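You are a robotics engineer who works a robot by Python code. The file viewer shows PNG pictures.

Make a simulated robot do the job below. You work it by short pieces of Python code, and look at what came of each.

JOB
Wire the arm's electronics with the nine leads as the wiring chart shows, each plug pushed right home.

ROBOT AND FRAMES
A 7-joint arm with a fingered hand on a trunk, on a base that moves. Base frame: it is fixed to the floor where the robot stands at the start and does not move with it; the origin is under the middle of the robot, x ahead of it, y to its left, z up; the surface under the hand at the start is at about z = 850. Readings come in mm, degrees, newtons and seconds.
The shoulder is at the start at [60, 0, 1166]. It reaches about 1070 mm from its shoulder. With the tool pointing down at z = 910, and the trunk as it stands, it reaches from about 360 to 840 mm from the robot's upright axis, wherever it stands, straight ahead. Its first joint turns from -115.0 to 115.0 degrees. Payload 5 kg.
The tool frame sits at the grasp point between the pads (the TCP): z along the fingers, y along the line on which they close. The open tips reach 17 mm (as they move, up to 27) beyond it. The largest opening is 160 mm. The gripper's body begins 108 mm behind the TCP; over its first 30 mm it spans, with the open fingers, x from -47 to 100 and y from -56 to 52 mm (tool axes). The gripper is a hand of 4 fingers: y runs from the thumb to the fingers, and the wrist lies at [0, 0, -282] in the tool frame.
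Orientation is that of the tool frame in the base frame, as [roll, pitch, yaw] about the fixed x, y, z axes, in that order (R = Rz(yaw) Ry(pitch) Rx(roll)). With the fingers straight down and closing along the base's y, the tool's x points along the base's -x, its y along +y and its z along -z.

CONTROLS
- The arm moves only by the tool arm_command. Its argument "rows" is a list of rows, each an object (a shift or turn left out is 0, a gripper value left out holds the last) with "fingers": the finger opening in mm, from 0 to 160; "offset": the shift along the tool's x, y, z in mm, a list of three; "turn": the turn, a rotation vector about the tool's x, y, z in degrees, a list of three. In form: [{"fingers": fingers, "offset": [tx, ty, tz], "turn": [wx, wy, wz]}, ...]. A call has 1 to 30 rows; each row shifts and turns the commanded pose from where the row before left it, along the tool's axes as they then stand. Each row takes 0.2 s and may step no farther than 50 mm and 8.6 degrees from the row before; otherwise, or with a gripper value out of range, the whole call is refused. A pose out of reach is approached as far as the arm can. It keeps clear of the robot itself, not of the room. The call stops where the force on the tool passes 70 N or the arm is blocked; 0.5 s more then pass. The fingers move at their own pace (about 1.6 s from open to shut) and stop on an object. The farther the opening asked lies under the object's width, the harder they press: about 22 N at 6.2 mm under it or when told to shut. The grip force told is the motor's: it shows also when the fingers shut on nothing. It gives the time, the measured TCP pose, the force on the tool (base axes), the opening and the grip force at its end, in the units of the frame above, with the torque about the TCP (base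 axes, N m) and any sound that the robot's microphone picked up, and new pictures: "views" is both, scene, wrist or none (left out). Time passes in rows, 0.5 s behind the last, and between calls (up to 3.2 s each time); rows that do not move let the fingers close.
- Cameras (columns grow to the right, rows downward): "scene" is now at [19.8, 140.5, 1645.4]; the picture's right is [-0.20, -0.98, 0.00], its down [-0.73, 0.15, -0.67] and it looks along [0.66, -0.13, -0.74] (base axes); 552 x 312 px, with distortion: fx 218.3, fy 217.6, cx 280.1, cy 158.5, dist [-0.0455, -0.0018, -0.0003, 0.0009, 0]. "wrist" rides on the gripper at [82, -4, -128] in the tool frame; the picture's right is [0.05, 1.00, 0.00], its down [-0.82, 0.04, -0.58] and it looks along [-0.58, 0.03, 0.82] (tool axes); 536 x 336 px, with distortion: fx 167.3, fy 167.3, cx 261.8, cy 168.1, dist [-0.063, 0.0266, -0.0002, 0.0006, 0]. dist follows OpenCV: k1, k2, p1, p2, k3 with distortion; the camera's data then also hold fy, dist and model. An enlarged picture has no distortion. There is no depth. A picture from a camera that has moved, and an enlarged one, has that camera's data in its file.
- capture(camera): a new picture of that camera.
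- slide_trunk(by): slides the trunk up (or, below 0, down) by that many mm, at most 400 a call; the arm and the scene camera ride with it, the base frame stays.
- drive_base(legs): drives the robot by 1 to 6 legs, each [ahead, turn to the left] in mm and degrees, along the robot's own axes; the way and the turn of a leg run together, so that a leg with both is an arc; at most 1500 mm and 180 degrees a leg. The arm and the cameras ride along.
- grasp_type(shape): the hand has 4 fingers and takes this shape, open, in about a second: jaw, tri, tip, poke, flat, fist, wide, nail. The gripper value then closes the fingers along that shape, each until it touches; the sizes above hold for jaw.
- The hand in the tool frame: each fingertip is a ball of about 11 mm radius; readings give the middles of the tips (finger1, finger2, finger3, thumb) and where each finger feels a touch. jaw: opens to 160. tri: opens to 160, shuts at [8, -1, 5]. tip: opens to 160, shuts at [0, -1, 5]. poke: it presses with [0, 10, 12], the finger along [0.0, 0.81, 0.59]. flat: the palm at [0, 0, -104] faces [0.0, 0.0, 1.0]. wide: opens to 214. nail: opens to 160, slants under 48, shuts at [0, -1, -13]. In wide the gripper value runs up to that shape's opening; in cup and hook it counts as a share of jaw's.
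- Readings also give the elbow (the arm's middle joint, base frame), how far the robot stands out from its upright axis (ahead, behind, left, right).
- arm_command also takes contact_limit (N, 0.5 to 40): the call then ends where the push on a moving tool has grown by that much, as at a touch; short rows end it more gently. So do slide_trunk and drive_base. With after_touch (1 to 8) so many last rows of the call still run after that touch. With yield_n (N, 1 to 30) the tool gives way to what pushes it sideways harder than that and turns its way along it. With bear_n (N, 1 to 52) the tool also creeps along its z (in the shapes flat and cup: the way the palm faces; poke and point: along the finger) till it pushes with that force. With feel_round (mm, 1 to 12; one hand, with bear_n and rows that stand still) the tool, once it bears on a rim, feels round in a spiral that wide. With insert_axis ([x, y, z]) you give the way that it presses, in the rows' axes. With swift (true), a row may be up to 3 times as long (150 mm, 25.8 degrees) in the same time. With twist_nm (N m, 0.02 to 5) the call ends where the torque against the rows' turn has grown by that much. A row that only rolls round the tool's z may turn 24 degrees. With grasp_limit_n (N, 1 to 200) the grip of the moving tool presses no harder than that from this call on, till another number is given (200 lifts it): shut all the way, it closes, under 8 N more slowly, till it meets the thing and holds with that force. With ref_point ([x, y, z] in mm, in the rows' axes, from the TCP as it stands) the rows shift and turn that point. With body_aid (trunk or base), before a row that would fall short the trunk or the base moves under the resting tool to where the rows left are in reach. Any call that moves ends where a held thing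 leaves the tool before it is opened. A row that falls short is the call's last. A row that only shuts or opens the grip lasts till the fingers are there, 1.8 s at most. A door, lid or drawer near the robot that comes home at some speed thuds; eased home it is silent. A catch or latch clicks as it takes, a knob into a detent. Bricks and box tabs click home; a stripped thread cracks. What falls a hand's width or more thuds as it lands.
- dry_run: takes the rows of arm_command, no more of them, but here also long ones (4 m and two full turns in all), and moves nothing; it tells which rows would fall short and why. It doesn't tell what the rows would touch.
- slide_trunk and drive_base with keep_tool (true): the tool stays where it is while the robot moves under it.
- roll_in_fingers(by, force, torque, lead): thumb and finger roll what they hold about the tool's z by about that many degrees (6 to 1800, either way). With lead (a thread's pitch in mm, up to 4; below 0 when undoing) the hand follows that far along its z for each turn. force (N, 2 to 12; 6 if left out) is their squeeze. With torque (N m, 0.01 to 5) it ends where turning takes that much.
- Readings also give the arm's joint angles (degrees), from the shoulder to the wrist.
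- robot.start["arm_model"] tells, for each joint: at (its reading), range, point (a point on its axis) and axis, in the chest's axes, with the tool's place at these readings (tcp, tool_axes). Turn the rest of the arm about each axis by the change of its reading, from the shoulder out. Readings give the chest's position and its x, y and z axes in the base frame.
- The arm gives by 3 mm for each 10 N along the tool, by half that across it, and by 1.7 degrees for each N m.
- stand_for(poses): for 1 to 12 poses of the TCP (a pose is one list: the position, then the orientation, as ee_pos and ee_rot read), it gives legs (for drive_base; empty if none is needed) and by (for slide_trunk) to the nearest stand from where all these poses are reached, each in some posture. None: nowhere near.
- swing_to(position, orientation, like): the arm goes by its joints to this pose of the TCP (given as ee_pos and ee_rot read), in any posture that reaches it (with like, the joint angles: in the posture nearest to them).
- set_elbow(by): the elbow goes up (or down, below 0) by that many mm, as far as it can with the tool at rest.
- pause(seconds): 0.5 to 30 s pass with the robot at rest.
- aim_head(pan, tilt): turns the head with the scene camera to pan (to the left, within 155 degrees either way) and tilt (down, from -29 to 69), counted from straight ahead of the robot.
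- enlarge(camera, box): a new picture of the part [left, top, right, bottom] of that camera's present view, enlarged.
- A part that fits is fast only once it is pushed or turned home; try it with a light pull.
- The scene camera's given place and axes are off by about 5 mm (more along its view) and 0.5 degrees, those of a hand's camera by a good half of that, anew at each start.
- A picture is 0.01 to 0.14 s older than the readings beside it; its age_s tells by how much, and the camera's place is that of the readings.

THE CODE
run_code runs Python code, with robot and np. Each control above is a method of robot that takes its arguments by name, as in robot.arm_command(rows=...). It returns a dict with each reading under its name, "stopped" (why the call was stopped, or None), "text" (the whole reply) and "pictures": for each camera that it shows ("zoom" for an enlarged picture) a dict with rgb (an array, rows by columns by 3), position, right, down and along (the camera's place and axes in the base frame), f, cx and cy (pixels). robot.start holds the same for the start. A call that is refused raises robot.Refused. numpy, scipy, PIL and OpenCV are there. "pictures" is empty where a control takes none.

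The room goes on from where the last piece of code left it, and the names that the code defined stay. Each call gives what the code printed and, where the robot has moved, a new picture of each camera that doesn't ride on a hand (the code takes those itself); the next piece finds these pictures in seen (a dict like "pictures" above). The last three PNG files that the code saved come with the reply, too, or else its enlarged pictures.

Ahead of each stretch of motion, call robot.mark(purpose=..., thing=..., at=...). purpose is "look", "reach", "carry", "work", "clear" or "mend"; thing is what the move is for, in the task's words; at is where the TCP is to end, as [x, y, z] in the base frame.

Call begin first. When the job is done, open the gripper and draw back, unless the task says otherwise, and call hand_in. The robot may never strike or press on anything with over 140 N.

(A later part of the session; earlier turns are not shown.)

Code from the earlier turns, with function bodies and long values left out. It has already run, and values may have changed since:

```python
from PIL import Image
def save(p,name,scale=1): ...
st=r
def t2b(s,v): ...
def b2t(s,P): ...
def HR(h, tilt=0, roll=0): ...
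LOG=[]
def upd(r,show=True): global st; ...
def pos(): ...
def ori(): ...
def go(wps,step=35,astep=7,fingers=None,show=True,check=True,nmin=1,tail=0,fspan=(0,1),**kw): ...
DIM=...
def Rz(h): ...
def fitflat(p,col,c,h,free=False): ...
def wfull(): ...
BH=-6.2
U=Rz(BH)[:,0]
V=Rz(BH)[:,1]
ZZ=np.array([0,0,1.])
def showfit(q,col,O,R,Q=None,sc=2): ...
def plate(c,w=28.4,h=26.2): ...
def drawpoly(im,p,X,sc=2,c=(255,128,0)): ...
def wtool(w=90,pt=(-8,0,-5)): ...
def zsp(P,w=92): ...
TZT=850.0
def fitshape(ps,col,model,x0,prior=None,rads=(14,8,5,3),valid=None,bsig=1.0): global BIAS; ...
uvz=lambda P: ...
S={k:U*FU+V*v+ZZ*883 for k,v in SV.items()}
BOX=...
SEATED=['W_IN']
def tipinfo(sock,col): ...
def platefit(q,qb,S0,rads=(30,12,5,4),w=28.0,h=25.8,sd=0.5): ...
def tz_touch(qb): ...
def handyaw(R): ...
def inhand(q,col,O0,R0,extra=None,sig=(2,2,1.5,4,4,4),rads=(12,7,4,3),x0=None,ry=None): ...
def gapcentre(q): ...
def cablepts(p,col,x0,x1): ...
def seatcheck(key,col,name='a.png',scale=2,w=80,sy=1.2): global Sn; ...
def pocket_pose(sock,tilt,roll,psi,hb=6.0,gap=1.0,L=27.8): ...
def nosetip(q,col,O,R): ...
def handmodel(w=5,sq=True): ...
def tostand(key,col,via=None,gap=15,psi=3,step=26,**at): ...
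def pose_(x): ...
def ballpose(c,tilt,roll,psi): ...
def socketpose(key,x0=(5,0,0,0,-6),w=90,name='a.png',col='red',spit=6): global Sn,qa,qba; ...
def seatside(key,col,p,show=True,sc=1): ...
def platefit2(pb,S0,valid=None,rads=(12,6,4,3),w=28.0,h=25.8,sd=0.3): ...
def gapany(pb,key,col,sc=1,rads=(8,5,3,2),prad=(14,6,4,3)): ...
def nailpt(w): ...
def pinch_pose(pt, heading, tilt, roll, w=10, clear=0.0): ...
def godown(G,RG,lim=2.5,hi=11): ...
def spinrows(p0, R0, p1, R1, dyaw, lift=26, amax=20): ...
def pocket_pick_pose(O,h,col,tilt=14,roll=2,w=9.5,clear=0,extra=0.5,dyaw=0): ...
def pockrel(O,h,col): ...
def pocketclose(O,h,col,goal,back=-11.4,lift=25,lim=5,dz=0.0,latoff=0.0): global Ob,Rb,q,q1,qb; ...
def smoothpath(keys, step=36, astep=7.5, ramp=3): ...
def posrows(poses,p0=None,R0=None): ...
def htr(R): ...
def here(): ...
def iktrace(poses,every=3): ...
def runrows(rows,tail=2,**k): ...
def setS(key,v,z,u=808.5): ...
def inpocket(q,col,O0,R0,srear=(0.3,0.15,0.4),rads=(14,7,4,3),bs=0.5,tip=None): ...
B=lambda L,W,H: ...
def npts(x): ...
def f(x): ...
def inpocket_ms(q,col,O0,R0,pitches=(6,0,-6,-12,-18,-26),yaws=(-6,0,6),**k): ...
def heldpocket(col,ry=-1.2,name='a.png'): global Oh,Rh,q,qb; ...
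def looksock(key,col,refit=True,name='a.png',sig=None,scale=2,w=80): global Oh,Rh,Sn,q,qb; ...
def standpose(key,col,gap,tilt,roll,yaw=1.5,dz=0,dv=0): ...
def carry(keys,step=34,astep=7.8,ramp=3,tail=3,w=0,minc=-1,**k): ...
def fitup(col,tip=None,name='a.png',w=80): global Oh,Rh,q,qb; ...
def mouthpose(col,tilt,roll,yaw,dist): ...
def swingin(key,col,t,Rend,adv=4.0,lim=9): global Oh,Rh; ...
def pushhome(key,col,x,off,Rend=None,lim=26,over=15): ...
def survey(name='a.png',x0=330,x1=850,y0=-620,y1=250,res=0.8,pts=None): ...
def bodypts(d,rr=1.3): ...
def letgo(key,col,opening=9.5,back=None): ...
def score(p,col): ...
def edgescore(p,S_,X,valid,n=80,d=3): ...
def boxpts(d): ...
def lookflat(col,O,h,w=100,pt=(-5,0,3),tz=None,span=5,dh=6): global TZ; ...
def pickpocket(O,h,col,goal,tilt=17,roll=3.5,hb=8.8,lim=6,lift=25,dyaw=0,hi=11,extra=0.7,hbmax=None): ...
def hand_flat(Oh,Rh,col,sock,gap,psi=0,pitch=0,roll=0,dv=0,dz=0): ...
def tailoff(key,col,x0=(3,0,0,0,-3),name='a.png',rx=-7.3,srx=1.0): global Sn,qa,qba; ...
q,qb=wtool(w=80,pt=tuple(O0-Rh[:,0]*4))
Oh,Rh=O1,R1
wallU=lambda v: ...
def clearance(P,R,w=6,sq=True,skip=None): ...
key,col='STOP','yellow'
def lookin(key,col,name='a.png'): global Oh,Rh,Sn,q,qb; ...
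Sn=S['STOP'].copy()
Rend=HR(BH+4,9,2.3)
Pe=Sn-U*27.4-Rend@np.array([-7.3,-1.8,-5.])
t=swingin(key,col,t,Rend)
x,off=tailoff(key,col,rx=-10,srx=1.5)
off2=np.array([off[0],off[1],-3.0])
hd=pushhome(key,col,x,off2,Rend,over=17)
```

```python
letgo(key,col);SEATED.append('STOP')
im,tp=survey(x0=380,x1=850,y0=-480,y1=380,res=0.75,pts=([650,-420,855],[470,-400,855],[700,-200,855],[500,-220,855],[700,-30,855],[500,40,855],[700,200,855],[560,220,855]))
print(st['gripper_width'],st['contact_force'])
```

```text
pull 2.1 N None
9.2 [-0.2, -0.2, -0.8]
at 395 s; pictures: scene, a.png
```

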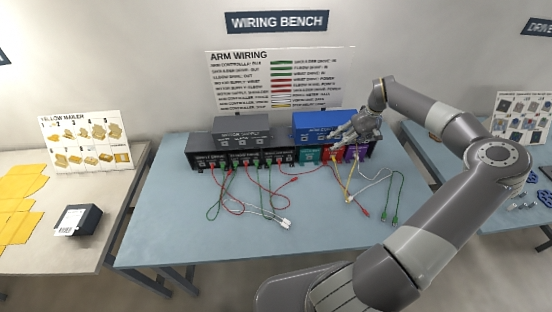

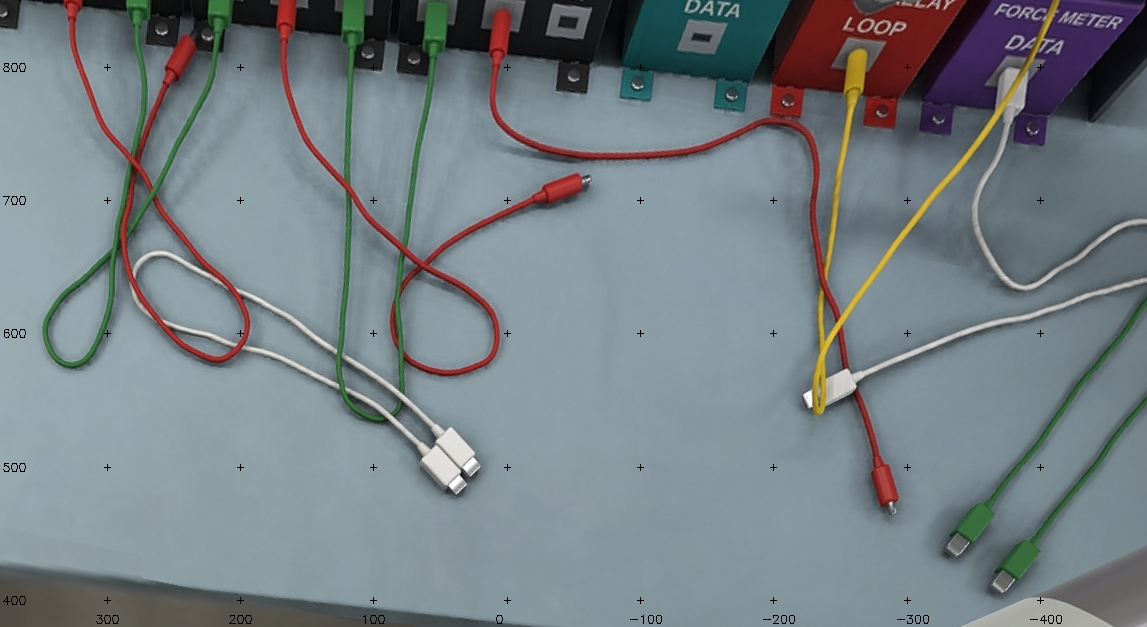

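```python
print(BOX)
p=zsp([700,-10,855],w=60);save(p,'a.png',2)
p2=zsp([555,-240,855],w=50);save(p2,'b.png',2)
O=np.array([712,-60,856.]);h=-68
for hh in (-68,-55,-45,-35,-25,-15):
    G,RG=pocket_pick_pose(O,h,'red',14,2.3,dyaw=hh-h);print(hh,G.round(),clearance(G,RG,w=9.5,sq=False),clearance(G,RG,w=0,sq=True))
```

```text
[((808.8, 938.8), (331, 478), (850, 946.5)), ((808.8, 938.8), (175, 323), (850, 946.5)), ((808.8, 938.8), (20, 168), (850, 946.5)), ((808.8, 938.8), (-100, 0), (850, 946.5)), ((808.8, 938.8), (-214, -114), (850, 946.5)), ((808.8, 938.8), (-328, -228), (850, 946.5)), ((808.8, 958.8), (-360, 511), (966, 973)), ((809.8, 958.8), (505, 511), (850, 970)), ((807.8, 958.8), (-360, -354), (850, 970)), ((808.8, 938.8), (133, 369), (973, 1067)), ((808.8, 938.8), (-273, 23), (973, 1066))]
-68 [700. -26. 850.] {'fin:tab': 2.4, 'thumb:tab': 0.8, 'F+:box': 5.8, 'F+:tab': 1.7, 'F+:S_OUT': -8.7, 'F+n:box': 0.6, 'F+n:tab': 5.6, 'F-:box': -21.2, 'F-:S_PWR': -9.2, 'F-n:box': -26.4, 'F-n:S_PWR': 1.5} {'fin:tab': 2.2, 'thumb:tab': 1.0, 'F+:tab': -10.1, 'F+:S_OUT': 3.7, 'F+n:tab': -8.0, 'F-:box': -8.8, 'F-:tab': 4.4, 'F-:S_PWR': 0.3, 'F-n:box': -13.6}
-55 [700. -26. 850.] {'fin:tab': 2.4, 'thumb:tab': 0.8, 'F+:tab': 1.7, 'F+:S_OUT': 4.2, 'F+n:tab': 5.6, 'F-:box': -10.5, 'F-:S_PWR': 0.7, 'F-n:box': -15.8} {'fin:tab': 2.2, 'thumb:tab': 1.0, 'F+:tab': -10.1, 'F+n:tab': -8.0, 'F-:box': -0.7, 'F-:tab': 4.4, 'F-:S_PWR': -10.3, 'F-n:box': -5.8}
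-45 [700. -25. 850.] {'fin:tab': 2.4, 'thumb:tab': 0.8, 'F+:tab': 1.7, 'F+n:tab': 5.6, 'F-:box': 1.6, 'F-:S_OUT': -8.7, 'F-n:box': -3.2, 'F-n:S_OUT': 0.4} {'fin:tab': 2.2, 'thumb:tab': 1.0, 'F+:tab': -10.1, 'F+n:tab': -8.0, 'F-:tab': 4.4, 'F-:S_PWR': 3.2, 'F-n:box': 4.4}
-35 [701. -25. 850.] {'fin:tab': 2.4, 'thumb:tab': 0.8, 'F+:tab': 1.7, 'F+n:tab': 5.6, 'F-:S_OUT': -11.2, 'F-n:S_OUT': 3.3} {'fin:tab': 2.2, 'thumb:tab': 1.0, 'F+:tab': -10.1, 'F+n:tab': -8.0, 'F-:tab': 4.4, 'F-:S_OUT': 0.0}
-25 [701. -24. 850.] {'fin:tab': 2.4, 'thumb:tab': 0.8, 'F+:tab': 1.7, 'F+n:tab': 5.6, 'F-:S_OUT': 5.1} {'fin:tab': 2.2, 'thumb:tab': 1.0, 'F+:tab': -10.1, 'F+n:tab': -8.0, 'F-:tab': 4.4, 'F-:S_OUT': 3.1}
-15 [701. -23. 850.] {'fin:tab': 2.4, 'thumb:tab': 0.8, 'F+:tab': 1.7, 'F+n:tab': 5.6} {'fin:tab': 2.2, 'thumb:tab': 1.0, 'F+:tab': -10.1, 'F+n:tab': -8.0, 'F-:tab': 4.4}
at 395 s; pictures: a.png, b.png
```

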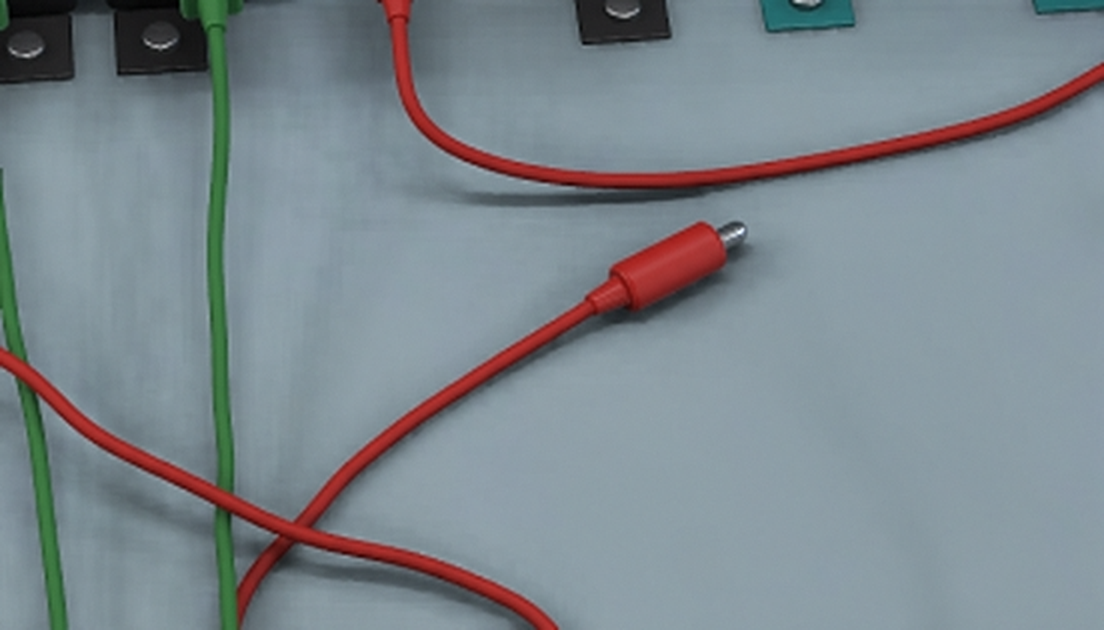

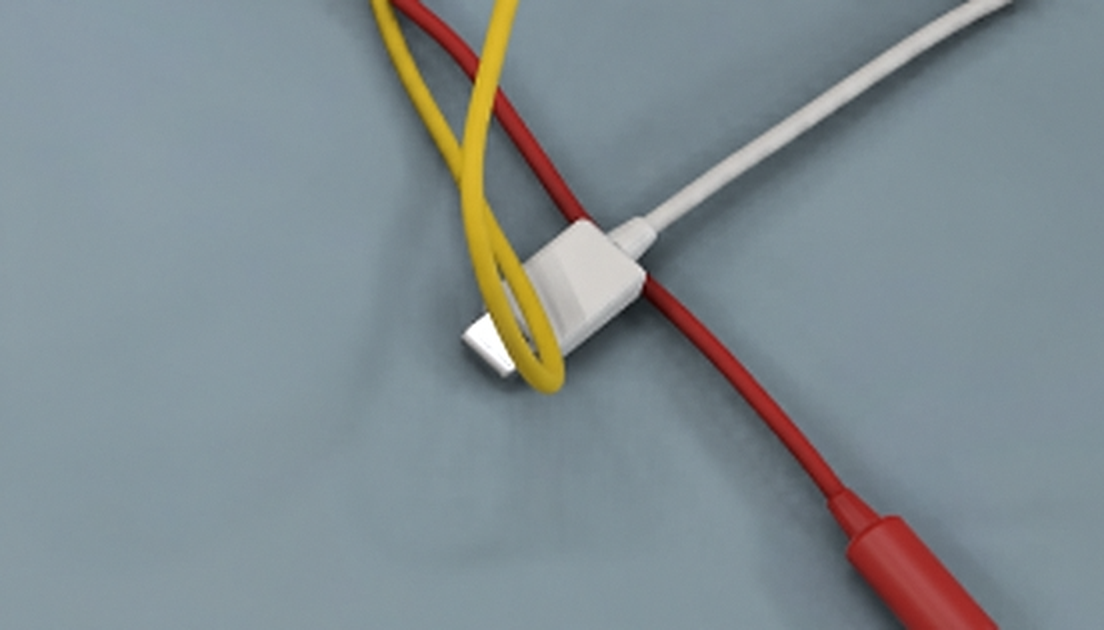

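```python
seen_=set()
for r in LOG:
    if 'nail' in str(r.get('shape')) and r.get('gripper_width',0)>8:
        k=int(r['gripper_width'])
        tch=r.get('touch')
        if k not in seen_ or (tch and any(t is not None for t in tch) and k>10):
            seen_.add(k);print(r['t'],r['gripper_width'],r['fingertips'][1],r['fingertips'][3],tch,r['ee_pos'][2],r['ee_rot'][:2])
Of,hf,_,e=fitflat(p,'red',(709,-42),-68);print(Of,hf,e)
```

```text
2.5 160.0 [-0.1, 89.9, 7.5] [-0.6, -93.1, 4.4] None 1247.0 [-179.9, 0.0]
6.4 30.9 [-0.4, 25.6, -12.2] [-0.3, -27.8, -13.8] None 966.5 [-179.9, 24.9]
23.0 159.8 [-0.3, 88.6, 6.6] [0.1, -88.5, 5.7] None 898.3 [176.5, 20.3]
26.3 24.0 [-0.1, 21.9, -12.7] [-0.2, -24.4, -14.3] None 898.3 [176.5, 20.3]
28.1 23.1 [0.1, 20.9, -12.4] [-0.5, -23.6, -14.1] None 860.8 [175.9, 19.5]
30.6 22.5 [0.1, 20.9, -12.4] [-0.5, -23.6, -14.1] [None, [2.7, 38.6, -6.9], None, None] 854.1 [176.4, 20.1]
32.6 10.2 [0.1, 13.7, -11.6] [0.0, -19.5, -14.1] [[32.9, 113.5, 2.2], [1.5, 6.6, -9.3], None, [1.2, -10.0, -10.1]] 854.5 [175.7, 19.8]
34.1 8.5 [0.5, 13.0, -11.6] [0.0, -19.5, -14.1] [None, [0.4, 6.8, -2.7], None, [-3.2, -10.7, -2.0]] 878.7 [176.3, 19.9]
55.0 23.0 [-0.1, 21.5, -10.5] [0.9, -25.0, -14.6] [[28.1, 120.2, -6.6], None, None, None] 856.9 [175.7, 19.7]
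56.4 23.0 [-0.1, 21.5, -10.5] [0.9, -25.0, -14.6] [[25.7, 120.1, -8.2], None, None, None] 851.8 [175.5, 19.7]
57.4 23.2 [-0.1, 21.5, -10.5] [0.9, -25.0, -14.6] [None, None, None, [8.6, -26.5, -2.5]] 851.5 [175.7, 19.8]
59.4 9.2 [-0.1, 13.1, -12.7] [0.0, -19.1, -14.1] [[32.5, 116.4, -0.3], [-5.4, 6.0, -2.2], None, [-7.0, -9.2, -2.6]] 853.1 [175.4, 19.7]
74.1 20.5 [-0.1, 20.8, -11.9] [0.3, -23.2, -14.5] None 919.6 [175.7, 25.3]
78.6 20.5 [-0.1, 21.6, -12.1] [0.3, -23.2, -14.5] [None, [1.9, 44.8, -8.1], None, None] 852.3 [177.0, 12.2]
95.9 21.3 [-0.1, 21.1, -11.2] [-0.4, -23.5, -14.2] None 900.2 [176.9, 11.8]
97.5 17.3 [-0.4, 19.4, -10.7] [-0.4, -21.3, -13.3] None 883.5 [-171.8, 9.6]
99.0 17.3 [-0.4, 19.4, -10.7] [-0.4, -21.3, -13.3] [None, None, None, [-7.3, -43.3, -8.3]] 871.2 [-171.8, 9.6]
109.6 19.4 [0.3, 20.8, -12.8] [0.4, -23.4, -13.3] None 879.4 [-172.7, 9.7]
119.6 21.9 [0.2, 21.9, -10.4] [0.4, -23.4, -13.3] [None, None, None, [7.9, -25.1, -2.5]] 852.2 [175.2, 20.1]
136.4 20.2 [-0.4, 20.3, -12.1] [-0.3, -22.7, -13.9] [[38.5, 123.0, -8.0], None, None, None] 860.7 [175.5, 21.8]
137.9 15.5 [0.0, 18.2, -10.9] [0.7, -21.4, -13.3] None 860.4 [174.9, 20.0]
164.1 19.6 [0.2, 20.3, -11.9] [-0.3, -23.3, -13.7] [None, None, None, [8.1, -18.0, -2.2]] 853.1 [175.4, 20.6]
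176.8 15.9 [0.0, 18.4, -12.0] [-0.4, -21.5, -12.8] [None, None, [-38.9, 104.8, 2.4], None] 880.8 [178.0, 23.9]
178.2 16.6 [0.0, 19.8, -11.9] [0.1, -20.5, -14.7] None 877.0 [177.7, 16.1]
190.8 21.4 [0.5, 21.5, -11.8] [0.4, -22.7, -13.9] [None, None, [-36.9, 137.2, -11.9], None] 870.5 [174.8, 19.8]
193.5 21.3 [0.5, 21.5, -11.8] [0.4, -22.7, -13.9] [None, None, None, [7.9, -25.4, -2.0]] 852.2 [174.7, 19.5]
209.2 14.4 [0.5, 18.1, -12.0] [-0.3, -20.5, -14.0] None 880.4 [174.6, 26.2]
214.8 14.8 [0.5, 18.1, -12.0] [-0.3, -20.5, -14.0] [None, None, None, [7.6, -21.2, -1.9]] 851.6 [175.3, 17.7]
236.2 14.6 [-0.6, 18.9, -12.1] [0.2, -19.8, -14.8] [None, None, None, [-3.1, -52.4, -10.3]] 878.3 [176.6, 25.9]
[713.01 -53.97 855.7 ] -69.94064787427577 0.09793099773716363
at 395 s; pictures: none, as the robot has not moved
```

```python
col='red';O=Of+[-3,-5,0];h=hf
def skewpose(O,h,col,hh,tilt,roll,w,behind=7.0,side=4.5,clear=0):
    R=HR(hh,tilt,roll);d=Rz(h)[:,0];n=-Rz(h)[:,1];c=O-d*(DIM[col]['L']+behind)+n*side
    p=c-R@np.array([-8,-(w/2+3.0),-2.]);p[2]=TZT-0.5+clear-(R@nailpt(w))[2];return p,R
G,RG=skewpose(O,h,col,-25,4,2.6,23,clear=0);print(G,clearance(G,RG,w=23,sq=False),clearance(G-RG[:,1]*9,RG,w=4,sq=False))
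Gh=G+[0,0,18];p0=pos();h0,t0,r0=htr(ori())
robot.mark(purpose='reach',thing='red plug of the elbow lead',at=[float(v) for v in G])
keys=[(p0-U*10+ZZ*22,h0,t0,r0),(p0-U*45+ZZ*28+V*40,h0,t0,r0),(np.array([690,-130,1000.]),-15,6,2.6),(Gh+[-4,-4,45],-25,4,2.6),(Gh,-25,4,2.6)]
poses=smoothpath([here()]+keys,step=34,astep=7.8);iktrace(poses,every=4)
worst={}
for p_,R_ in poses:
    for k_,v in clearance(p_,R_,w=12,sq=False,skip='STOP').items(): worst[k_]=min(v,worst.get(k_,99))
print(worst,[p_.round() for p_,_ in poses[:5]])
```

```text
[692.91 -11.28 849.26] {'fin:tab': 2.2, 'thumb:tab': -0.1} {'fin:tab': 1.3, 'thumb:tab': -0.1}
0 [ 734. -319. 1013.] [  75.   63.   77.   86.  -85.   84. -107.] 0.0
4 [ 695. -229. 1023.] [ 79.  58.  82. 102. -85.  82. -89.] 0.0
8 [ 690. -104.  977.] [ 68.  59.  80. 111. -88.  78. -58.] 0.0
12 [691. -14. 892.] [ 55.  65.  73. 113. -95.  73. -34.] 0.0
14 [693. -11. 867.] [ 54.  67.  70. 112. -98.  71. -32.] 0.0
{} [array([ 734., -319., 1013.]), array([ 725., -313., 1025.]), array([ 710., -294., 1031.]), array([ 700., -262., 1029.]), array([ 695., -229., 1023.])]
at 395 s; pictures: none, as the robot has not moved
```

```python
rows=posrows(poses);rows[4]['fingers']=23
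print(robot.dry_run(rows=rows)['text'][:80])
r=runrows(rows,tail=2)
O,h,im=lookflat(col,O,h,w=130,pt=(-15,-10,15),span=6);Image.fromarray(im).resize((1072,672)).save('b.png')
pw=wfull();save(pw[0] if isinstance(pw,tuple) else pw,'a.png',2)
```

```text
every row is in reach
fingertips at the last pose, as now bent (base frame): [[7
| t=398.8 ee_pos=[692.9, -11.9, 868.6] ee_rot=[177.3, 3.9, 155.0] contact_force=[-0.4, 0.1, 0.6] moment=[0.05, -0.06, 0.02] gripper_width=21.9 finger_force=0.0 fingertips=[[30.5, 125.0, -14.4], [-0.1, 21.4, -11.7], [-30.2, 118.9, -9.6], [0.3, -23.7, -13.3]] joint angles=[54.0, 67.1, 70.4, 112.5, -97.9, 71.5, -32.2]
    {'mean force': [-0.13, -0.27, -0.19], "joints allow a turn about the tool's z of": [210.0, -140.0]}
plug [709.71 -59.01 855.7 ] -69.5 e 0.16 bias -0.3 22 back,lat,nailh [-21.5  -1.9  18.6]
at 399 s; pictures: scene, b.png, a.png
```

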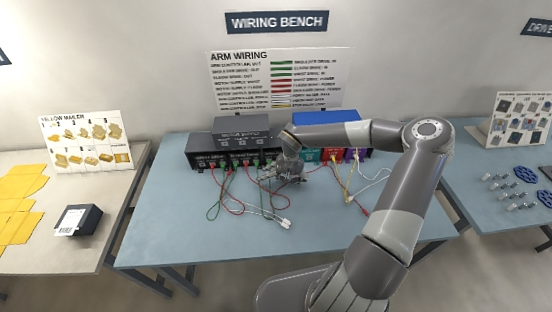

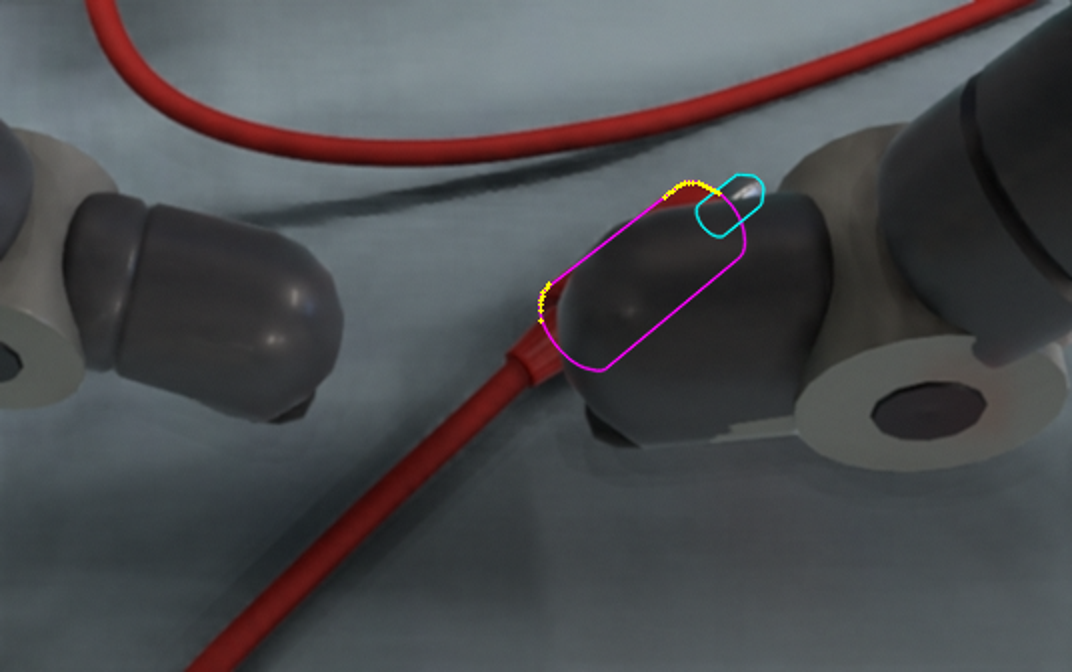

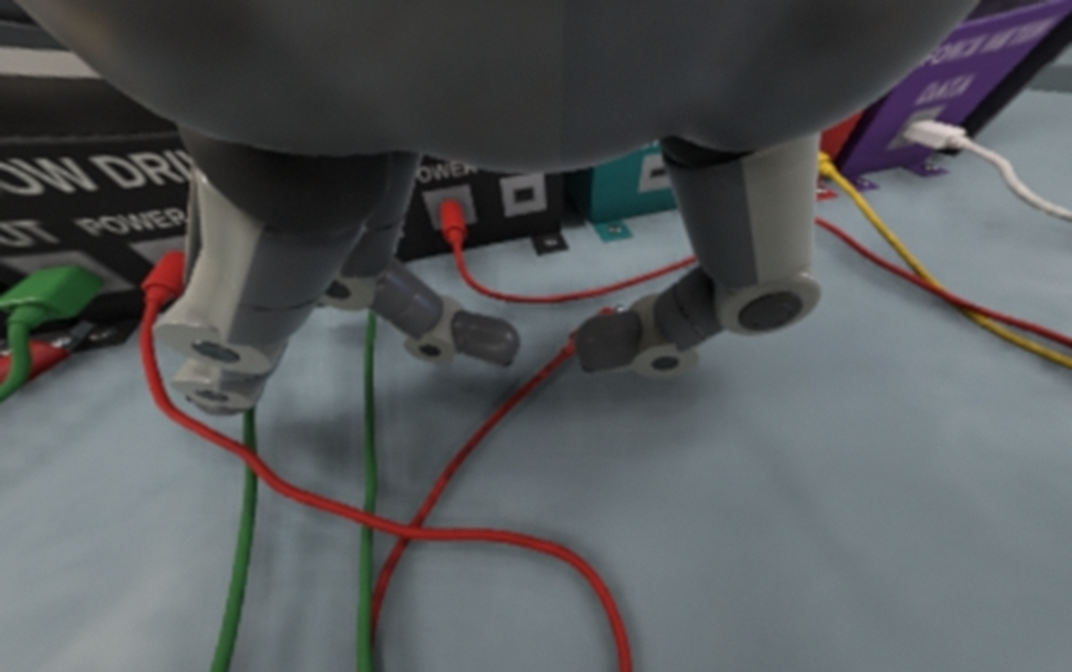

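```python
G,RG=skewpose(O,h,col,-25,4,2.6,22,behind=6.5,side=4.8)
r=godown(G,RG,hi=10)
O,h,im=lookflat(col,O,h,w=110,pt=(-15,-10,0),tz=tz_touch,span=2.5,dh=3);Image.fromarray(im).resize((1072,672)).save('b.png')
print(b2t(st,O-Rz(h)[:,0]*27.8))
```

```text
| t=401.4 ee_pos=[691.8, -12.3, 849.3] ee_rot=[177.4, 4.0, 154.9] contact_force=[0.3, 0.3, 1.5] moment=[-0.01, 0.03, -0.02] gripper_width=23.0 finger_force=0.0 fingertips=[[30.5, 125.0, -14.4], [-0.1, 21.4, -11.7], [-30.0, 123.5, -15.2], [0.3, -23.7, -13.3]] joint angles=[53.5, 68.9, 69.1, 112.4, -100.0, 70.7, -30.9]
    {'stopped': "stopped in row 4: the force on the tool changed by as much as was asked; the commanded pose now lies on the row's line, as far along as the tool got", 'touch': [None, None, None, [1.9, -24.8, -2.1]], "joints allow a turn about the tool's z of": [230.0, -140.0], 'stopped in row 4': "the force on the tool changed by as much as was asked; the commanded pose now lies on the row's line, as far along as the tool got"}
[None, None, None, array([679.5, -34. , 850.1])]
plug [709.18 -58.16 856.77] -69.8 e 0.18 bias -0.5 78 back,lat,nailh [-21.7  -2.3   0.9]
[-16.59 -14.56  -6.07]
at 401 s; pictures: scene, b.png
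```

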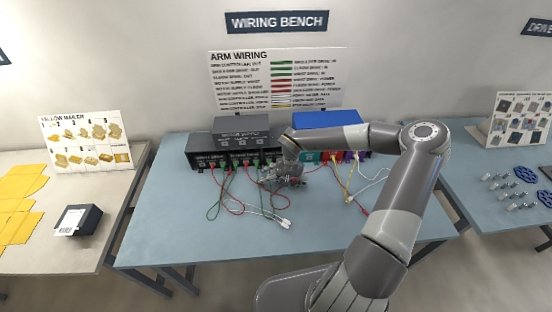

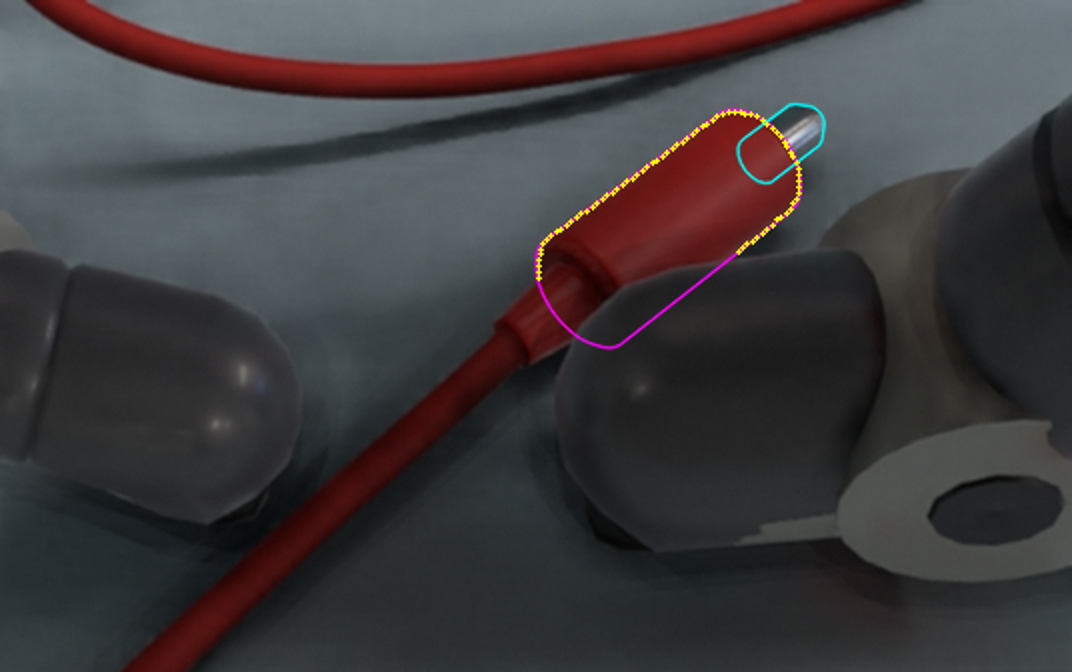

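```python
rows=[dict(offset=[-1.0,-2.8,0.05],fingers=17),dict(offset=[-1.2,-2.8,0.1],fingers=11),dict(offset=[-1.3,-2.8,0.1],fingers=5),dict()]
r=upd(robot.arm_command(rows=rows,grasp_limit_n=5))
q,qb=wtool(w=110,pt=(-15,-5,0));save(q,'a.png',2)
```

```text
| t=402.7 ee_pos=[692.0, -20.6, 849.8] ee_rot=[177.2, 3.9, 155.0] contact_force=[0.6, 1.0, 1.4] moment=[0.0, -0.03, 0.02] gripper_width=9.1 finger_force=5.0 fingertips=[[29.6, 121.7, -12.3], [0.7, 13.2, -12.4], [-29.9, 123.2, -12.4], [0.4, -18.2, -14.2]] joint angles=[54.5, 68.7, 68.9, 112.4, -99.6, 70.3, -31.9]
    {"joints allow a turn about the tool's z of": [230.0, -140.0]}
at 403 s; pictures: scene, a.png
```

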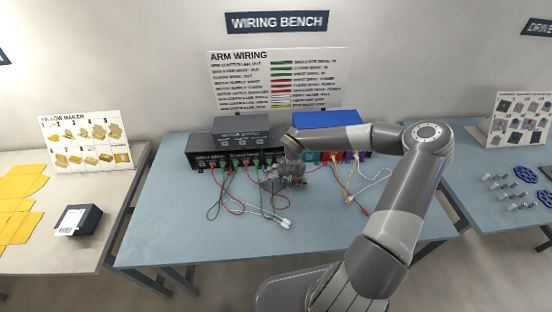

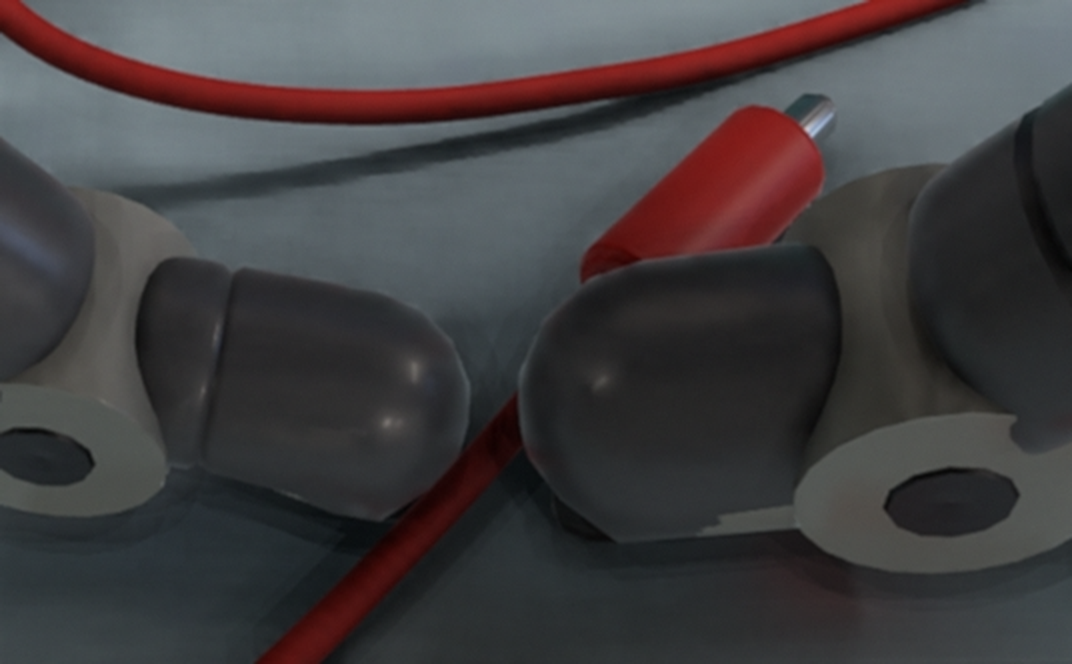

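```python
r=robot.capture(camera='wrist');print(r['text'][:600])
q,qb=wtool(w=110,pt=(-15,-5,0));save(q,'a.png',2)
```

```text
taken
at 403 s; pictures: a.png
```

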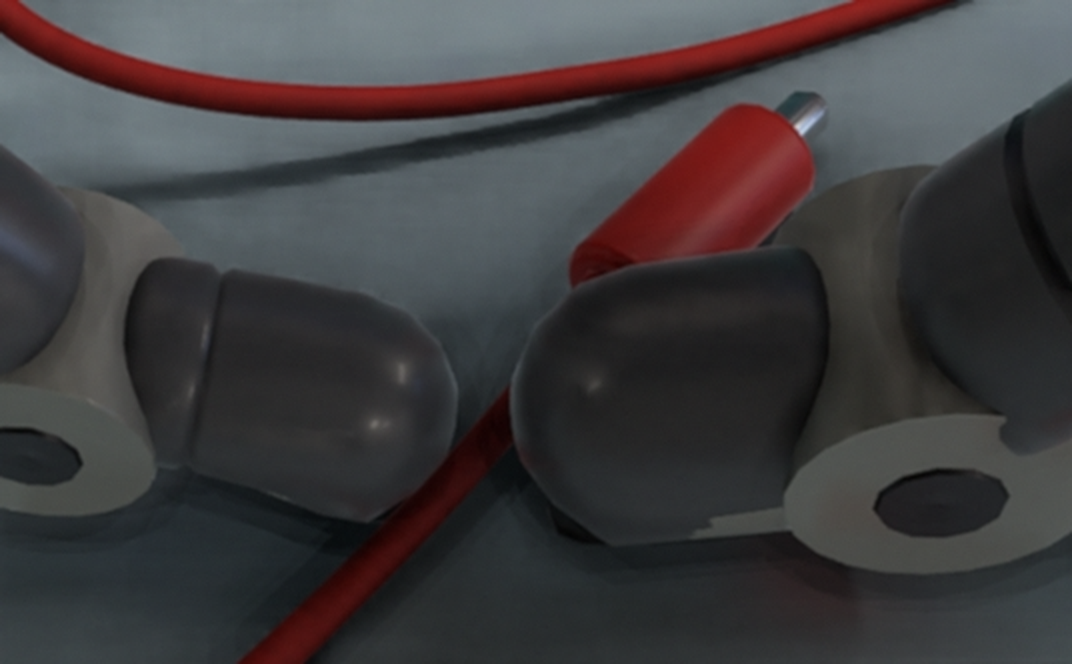

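```python
print({k:v for k,v in r.items() if k not in('pictures','text')})
O2,h2,im=lookflat(col,O,h,w=110,pt=(-15,-5,0),tz=lambda qb:850.4,span=8,dh=9);Image.fromarray(im).resize((1072,672)).save('b.png')
print(b2t(st,O2-Rz(h2)[:,0]*27.8),O,h,st['text'])
```

```text
{'stopped': None, 'taken': ''}
plug [711.18 -63.49 856.8 ] -61.9 e 0.2 bias -1.2 78 back,lat,nailh [-19.3   0.5  -0.4]
[-14.69 -12.93  -7.46] [709.18 -58.16 856.77] -69.82698334792555 t: 402.7
ee_pos: [692.0, -20.6, 849.8]
ee_rot: [177.2, 3.9, 155.0]
contact_force: [0.6, 1.0, 1.4]
moment: [0.0, -0.03, 0.02]
gripper_width: 9.1
finger_force: 5.0
shape: nail
fingertips: [[29.6, 121.7, -12.3], [0.7, 13.2, -12.4], [-29.9, 123.2, -12.4], [0.4, -18.2, -14.2]]
joint angles: [54.5, 68.7, 68.9, 112.4, -99.6, 70.3, -31.9]
elbow: [415.0, -275.1, 1297.6]
joints allow a turn about the tool's z of: [230.0, -140.0]
trunk travel left (down, up): [-780.0, 210.0]
robot x, y, heading: [108.6, 1.5, 0.1]
stands out: [674.0, 302.0, 345.0, 365.0]
chest position: [111.7, -0.0, 1171.0]
chest axes: [[1.0, 0.001, -0.0001], [-0.001, 1.0, 0.0], [0.0001, 0.0, 1.0]]
head pan, tilt: [-11.5, 47.7]
at 403 s; pictures: b.png
```

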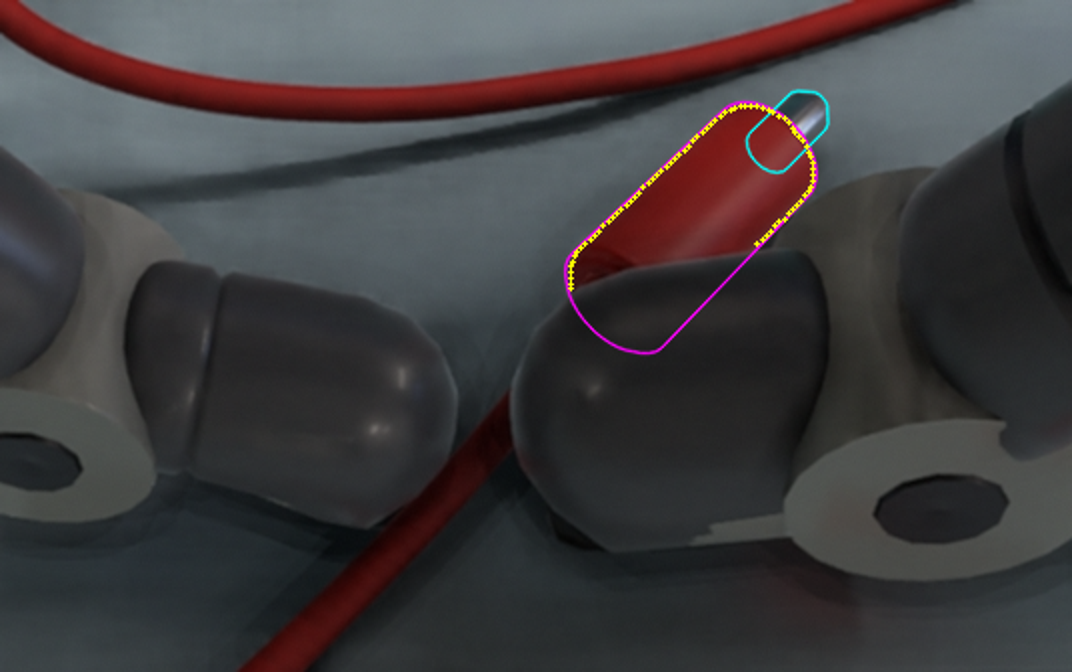

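```python
rows=[dict(offset=[-3,0.8,0.15]),dict(offset=[-3,0.8,0.15]),dict(fingers=0)]
r=upd(robot.arm_command(rows=rows,grasp_limit_n=5))
q,qb=wtool(w=100,pt=(-15,-3,0));save(q,'a.png',2)
```

```text
| t=405.1 ee_pos=[698.5, -22.2, 850.5] ee_rot=[177.1, 4.1, 154.7] contact_force=[1.1, 1.2, 3.0] moment=[0.08, -0.11, 0.05] gripper_width=0.1 finger_force=4.7 fingertips=[[29.8, 123.3, -14.3], [0.3, 9.1, -10.1], [-31.0, 122.1, -11.8], [0.8, -11.0, -13.5]] joint angles=[54.1, 68.8, 68.8, 111.4, -99.3, 70.4, -32.4]
    {"joints allow a turn about the tool's z of": [230.0, -140.0]}
at 405 s; pictures: scene, a.png
```

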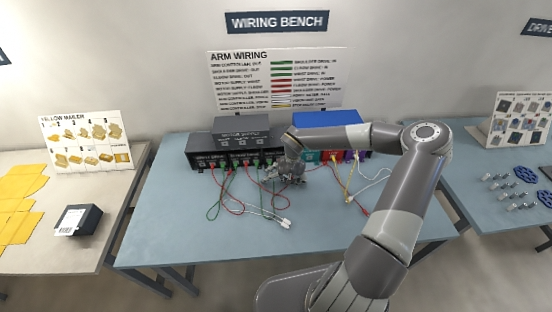

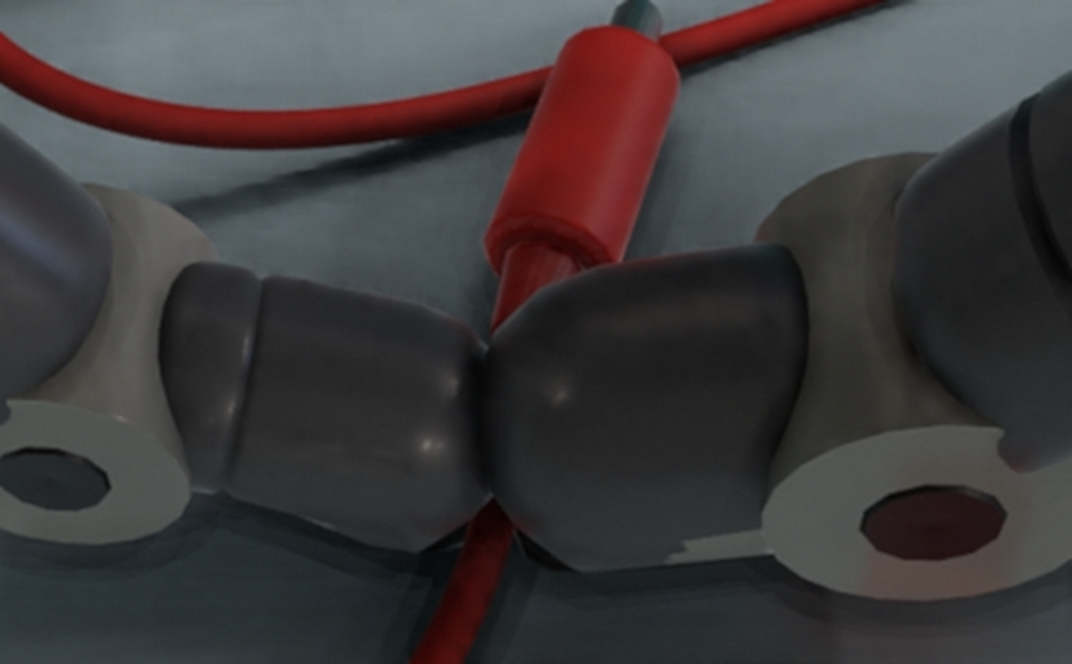

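```python
key='M_E'
robot.mark(purpose='carry',thing='red plug to MOTOR SUPPLY ELBOW',at=[float(v) for v in S[key]-U*50])
r=go([(pos()+ZZ*30-Rz(-25)[:,0]*6,None)],step=10,check=False,tail=2)
q,qb=wtool(w=100,pt=(-22,-3,-5));save(q,'b.png',2)
R0=HR(0,0,0).T@Rz(-10);O0=np.array([-17,-4,-6.])+R0[:,0]*27.8
Oh,Rh,x,Q,e=inpocket_ms(q,col,O0,R0,pitches=(24,-24),yaws=(-12,12),srear=(3,2,1),bs=0.3)
print('rear',(Oh-Rh[:,0]*27.8).round(1),x.round(1),round(e,2),round(BIAS,1),len(Q),'level tilt',round(np.degrees(np.arcsin(Rh[2,0])),1),Rh[:,0])
Image.fromarray(showfit(q,col,Oh,Rh,Q,sc=2)).save('a.png')
```

```text
| t=407.0 ee_pos=[692.6, -19.5, 879.6] ee_rot=[177.4, 4.0, 154.6] contact_force=[-0.2, -0.2, 0.3] moment=[0.02, 0.02, 0.0] gripper_width=0.1 finger_force=5.3 fingertips=[[29.9, 100.2, 2.2], [0.3, 9.1, -10.1], [-29.9, 110.9, -3.2], [0.8, -11.0, -13.5]] joint angles=[55.1, 65.8, 71.2, 112.5, -96.4, 71.8, -33.5]
    {'mean force': [-0.14, 0.03, 0.0], "joints allow a turn about the tool's z of": [210.0, -130.0]}
rear [-21.4  -2.4  -2.3] [ 4.8  1.7 -3.  -0.   7.9  4.3] 0.29 -0.7 93 level tilt 7.8 [-0.99 -0.1   0.14]
at 407 s; pictures: scene, b.png, a.png
```

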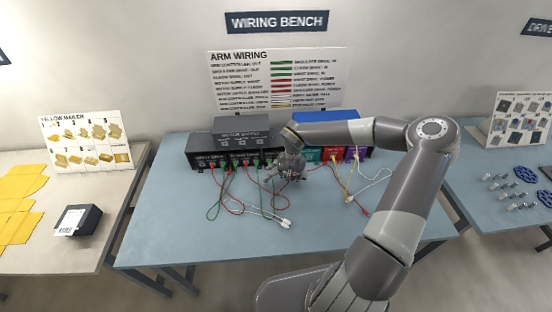

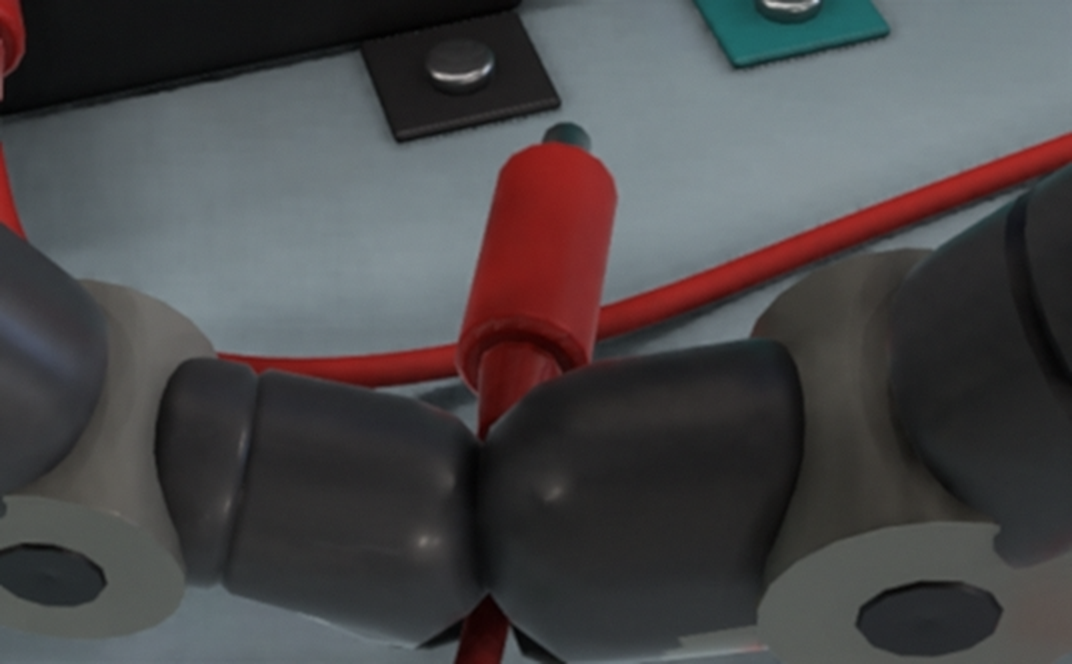

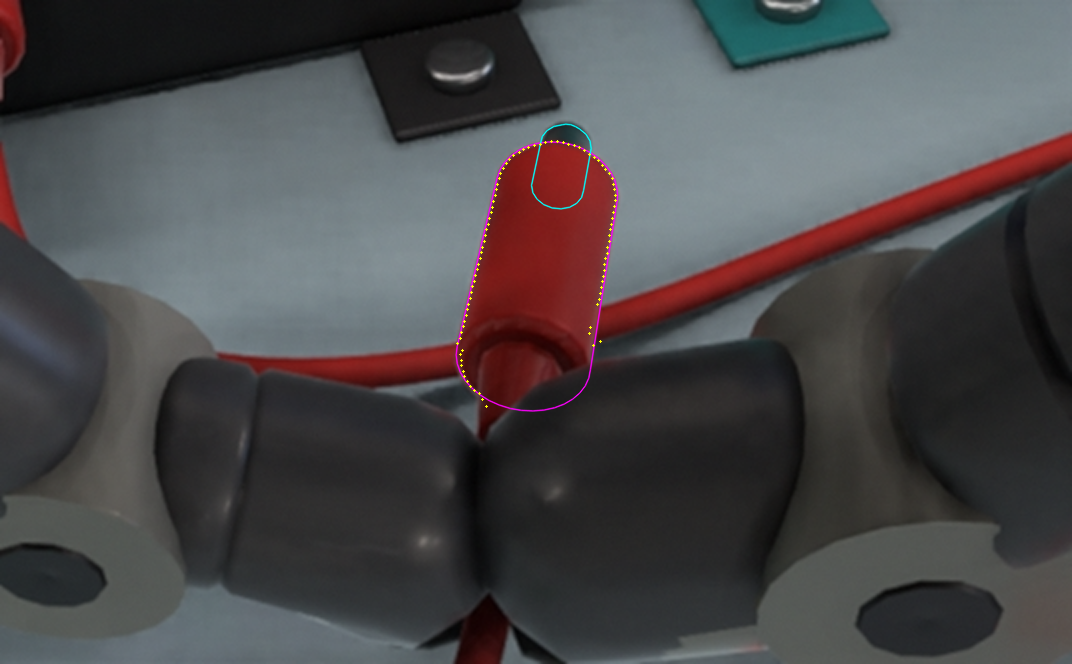

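```python
P1,R1=standpose(key,col,22,10,2.3,yaw=4,dz=-3)
print(P1,htr(R1),clearance(P1,R1,w=0,sq='now'))
p0=pos()
keys=[(p0+np.array([0,10,55]),-18,14,2.5),(P1-U*30-V*60-ZZ*15,2,20,2.3),(P1,BH+4,10,2.3)]
iktrace(smoothpath([here()]+keys,step=28,astep=6),every=4)
r=carry(keys,step=28,astep=6)
q,qb=wtool(w=100,pt=(-30,-3,-5));save(q,'b.png',2)
```

```text
[751.89 170.65 997.17] (np.float64(-2.2000000000000015), np.float64(10.000000000000002), np.float64(2.2999999999999967)) {}
0 [692. -19. 885.] [ 56.  65.  72. 114. -97.  71. -33.] 0.0
4 [699.  26. 947.] [  56.   58.   78.  121. -101.   69.  -32.] 0.0
8 [722. 118. 982.] [ 45.  57.  81. 115. -99.  70. -39.] 0.0
12 [752. 171. 997.] [ 33.  59.  77.  99. -92.  80. -49.] 0.0
13 every row is in reach {}
| t=410.3 ee_pos=[751.3, 172.5, 998.3] ee_rot=[177.7, 10.1, 177.3] contact_force=[-0.6, 1.5, -0.1] moment=[0.05, 0.01, 0.01] gripper_width=0.1 finger_force=4.6 fingertips=[[29.9, 100.2, 2.2], [0.3, 9.1, -10.1], [-29.9, 110.9, -3.2], [0.8, -11.0, -13.5]] joint angles=[32.9, 59.7, 77.7, 99.5, -92.2, 80.4, -48.4]
    {'mean force': [0.13, 0.01, -0.5], "joints allow a turn about the tool's z of": [220.0, -120.0]}
at 410 s; pictures: scene, b.png
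```

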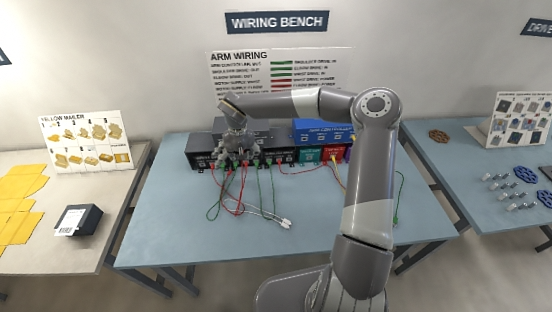

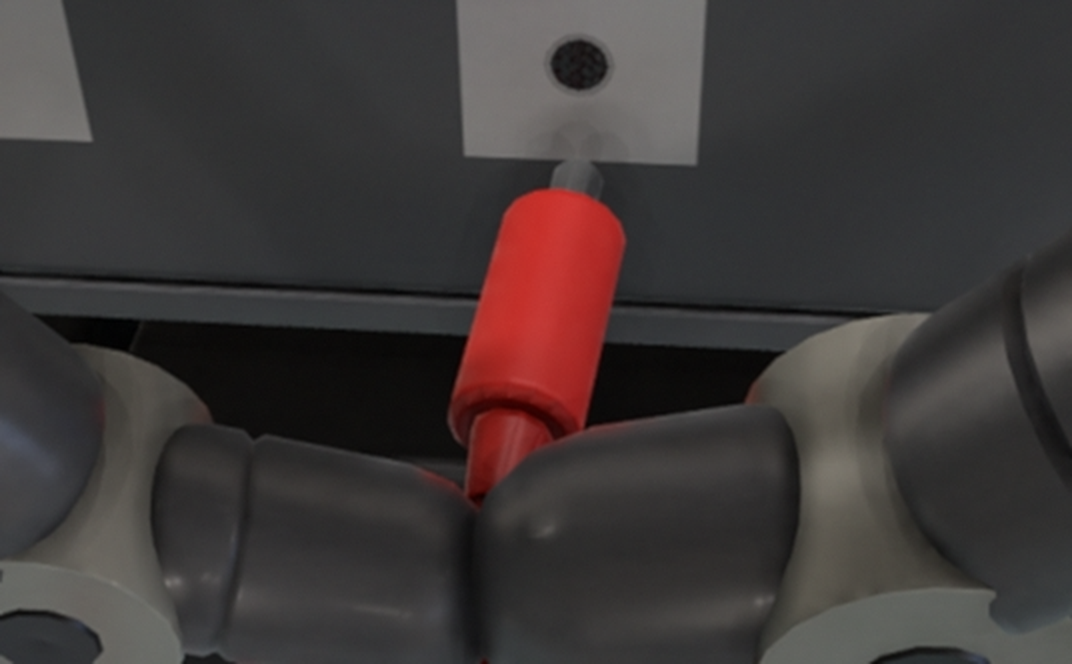

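```python
def lookloose(key,col,name='a.png',w=100,ms=True,srear=(3,2,1)):
    global Oh,Rh,Sn,q,qb
    q,qb=wtool(w=w,pt=tuple(Oh-Rh[:,0]*3));L=DIM[col]['L']
    if ms: Oh,Rh,x,Q,e=inpocket_ms(q,col,Oh,Rh,pitches=(16,-24),yaws=(-9,9),srear=srear,bs=0.3)
    else: Oh,Rh,x,Q,e=inpocket(q,col,Oh,Rh,srear=srear,bs=0.3)
    print('rear',(Oh-Rh[:,0]*L).round(1),'relief end',(Oh-Rh[:,0]*(L+10)).round(1),x.round(1),round(e,2),round(BIAS,1),len(Q),'level tilt',round(np.degrees(np.arcsin(Rh[2,0])),1))
    S2,n,e=platefit(q,qb,Sn)
    if n>12 and np.linalg.norm(S2-Sn)<9: Sn=S2
    else: print('plate fit failed')
    print(uvz(Sn),n,round(e,2));t=tipinfo(Sn,col)
    im=showfit(q,col,Oh,Rh,Q,sc=2);drawpoly(im,qb,plate(Sn,28,25.8),sc=2);Image.fromarray(im).save(name);return t
Sn=S[key].copy();t=lookloose(key,col,w=120)
pw=wfull();save(pw[0] if isinstance(pw,tuple) else pw,'b.png',2)
```

```text
rear [-20.9  -2.1  -4.7] relief end [-11.   -0.6  -5.6] [-0.5  0.2  2.4 -0.  -2.5 -2.7] 0.35 0.6 96 level tilt 5.3
[ 807.5  249.1 1010. ] 61 0.12
tip u,v,z [-22.1  -1.5  -1.2] yaw,pitch,roll [-4.7 -4.5  3.1] F [-0.8  1.4 -0.1]
at 410 s; pictures: a.png, b.png
```

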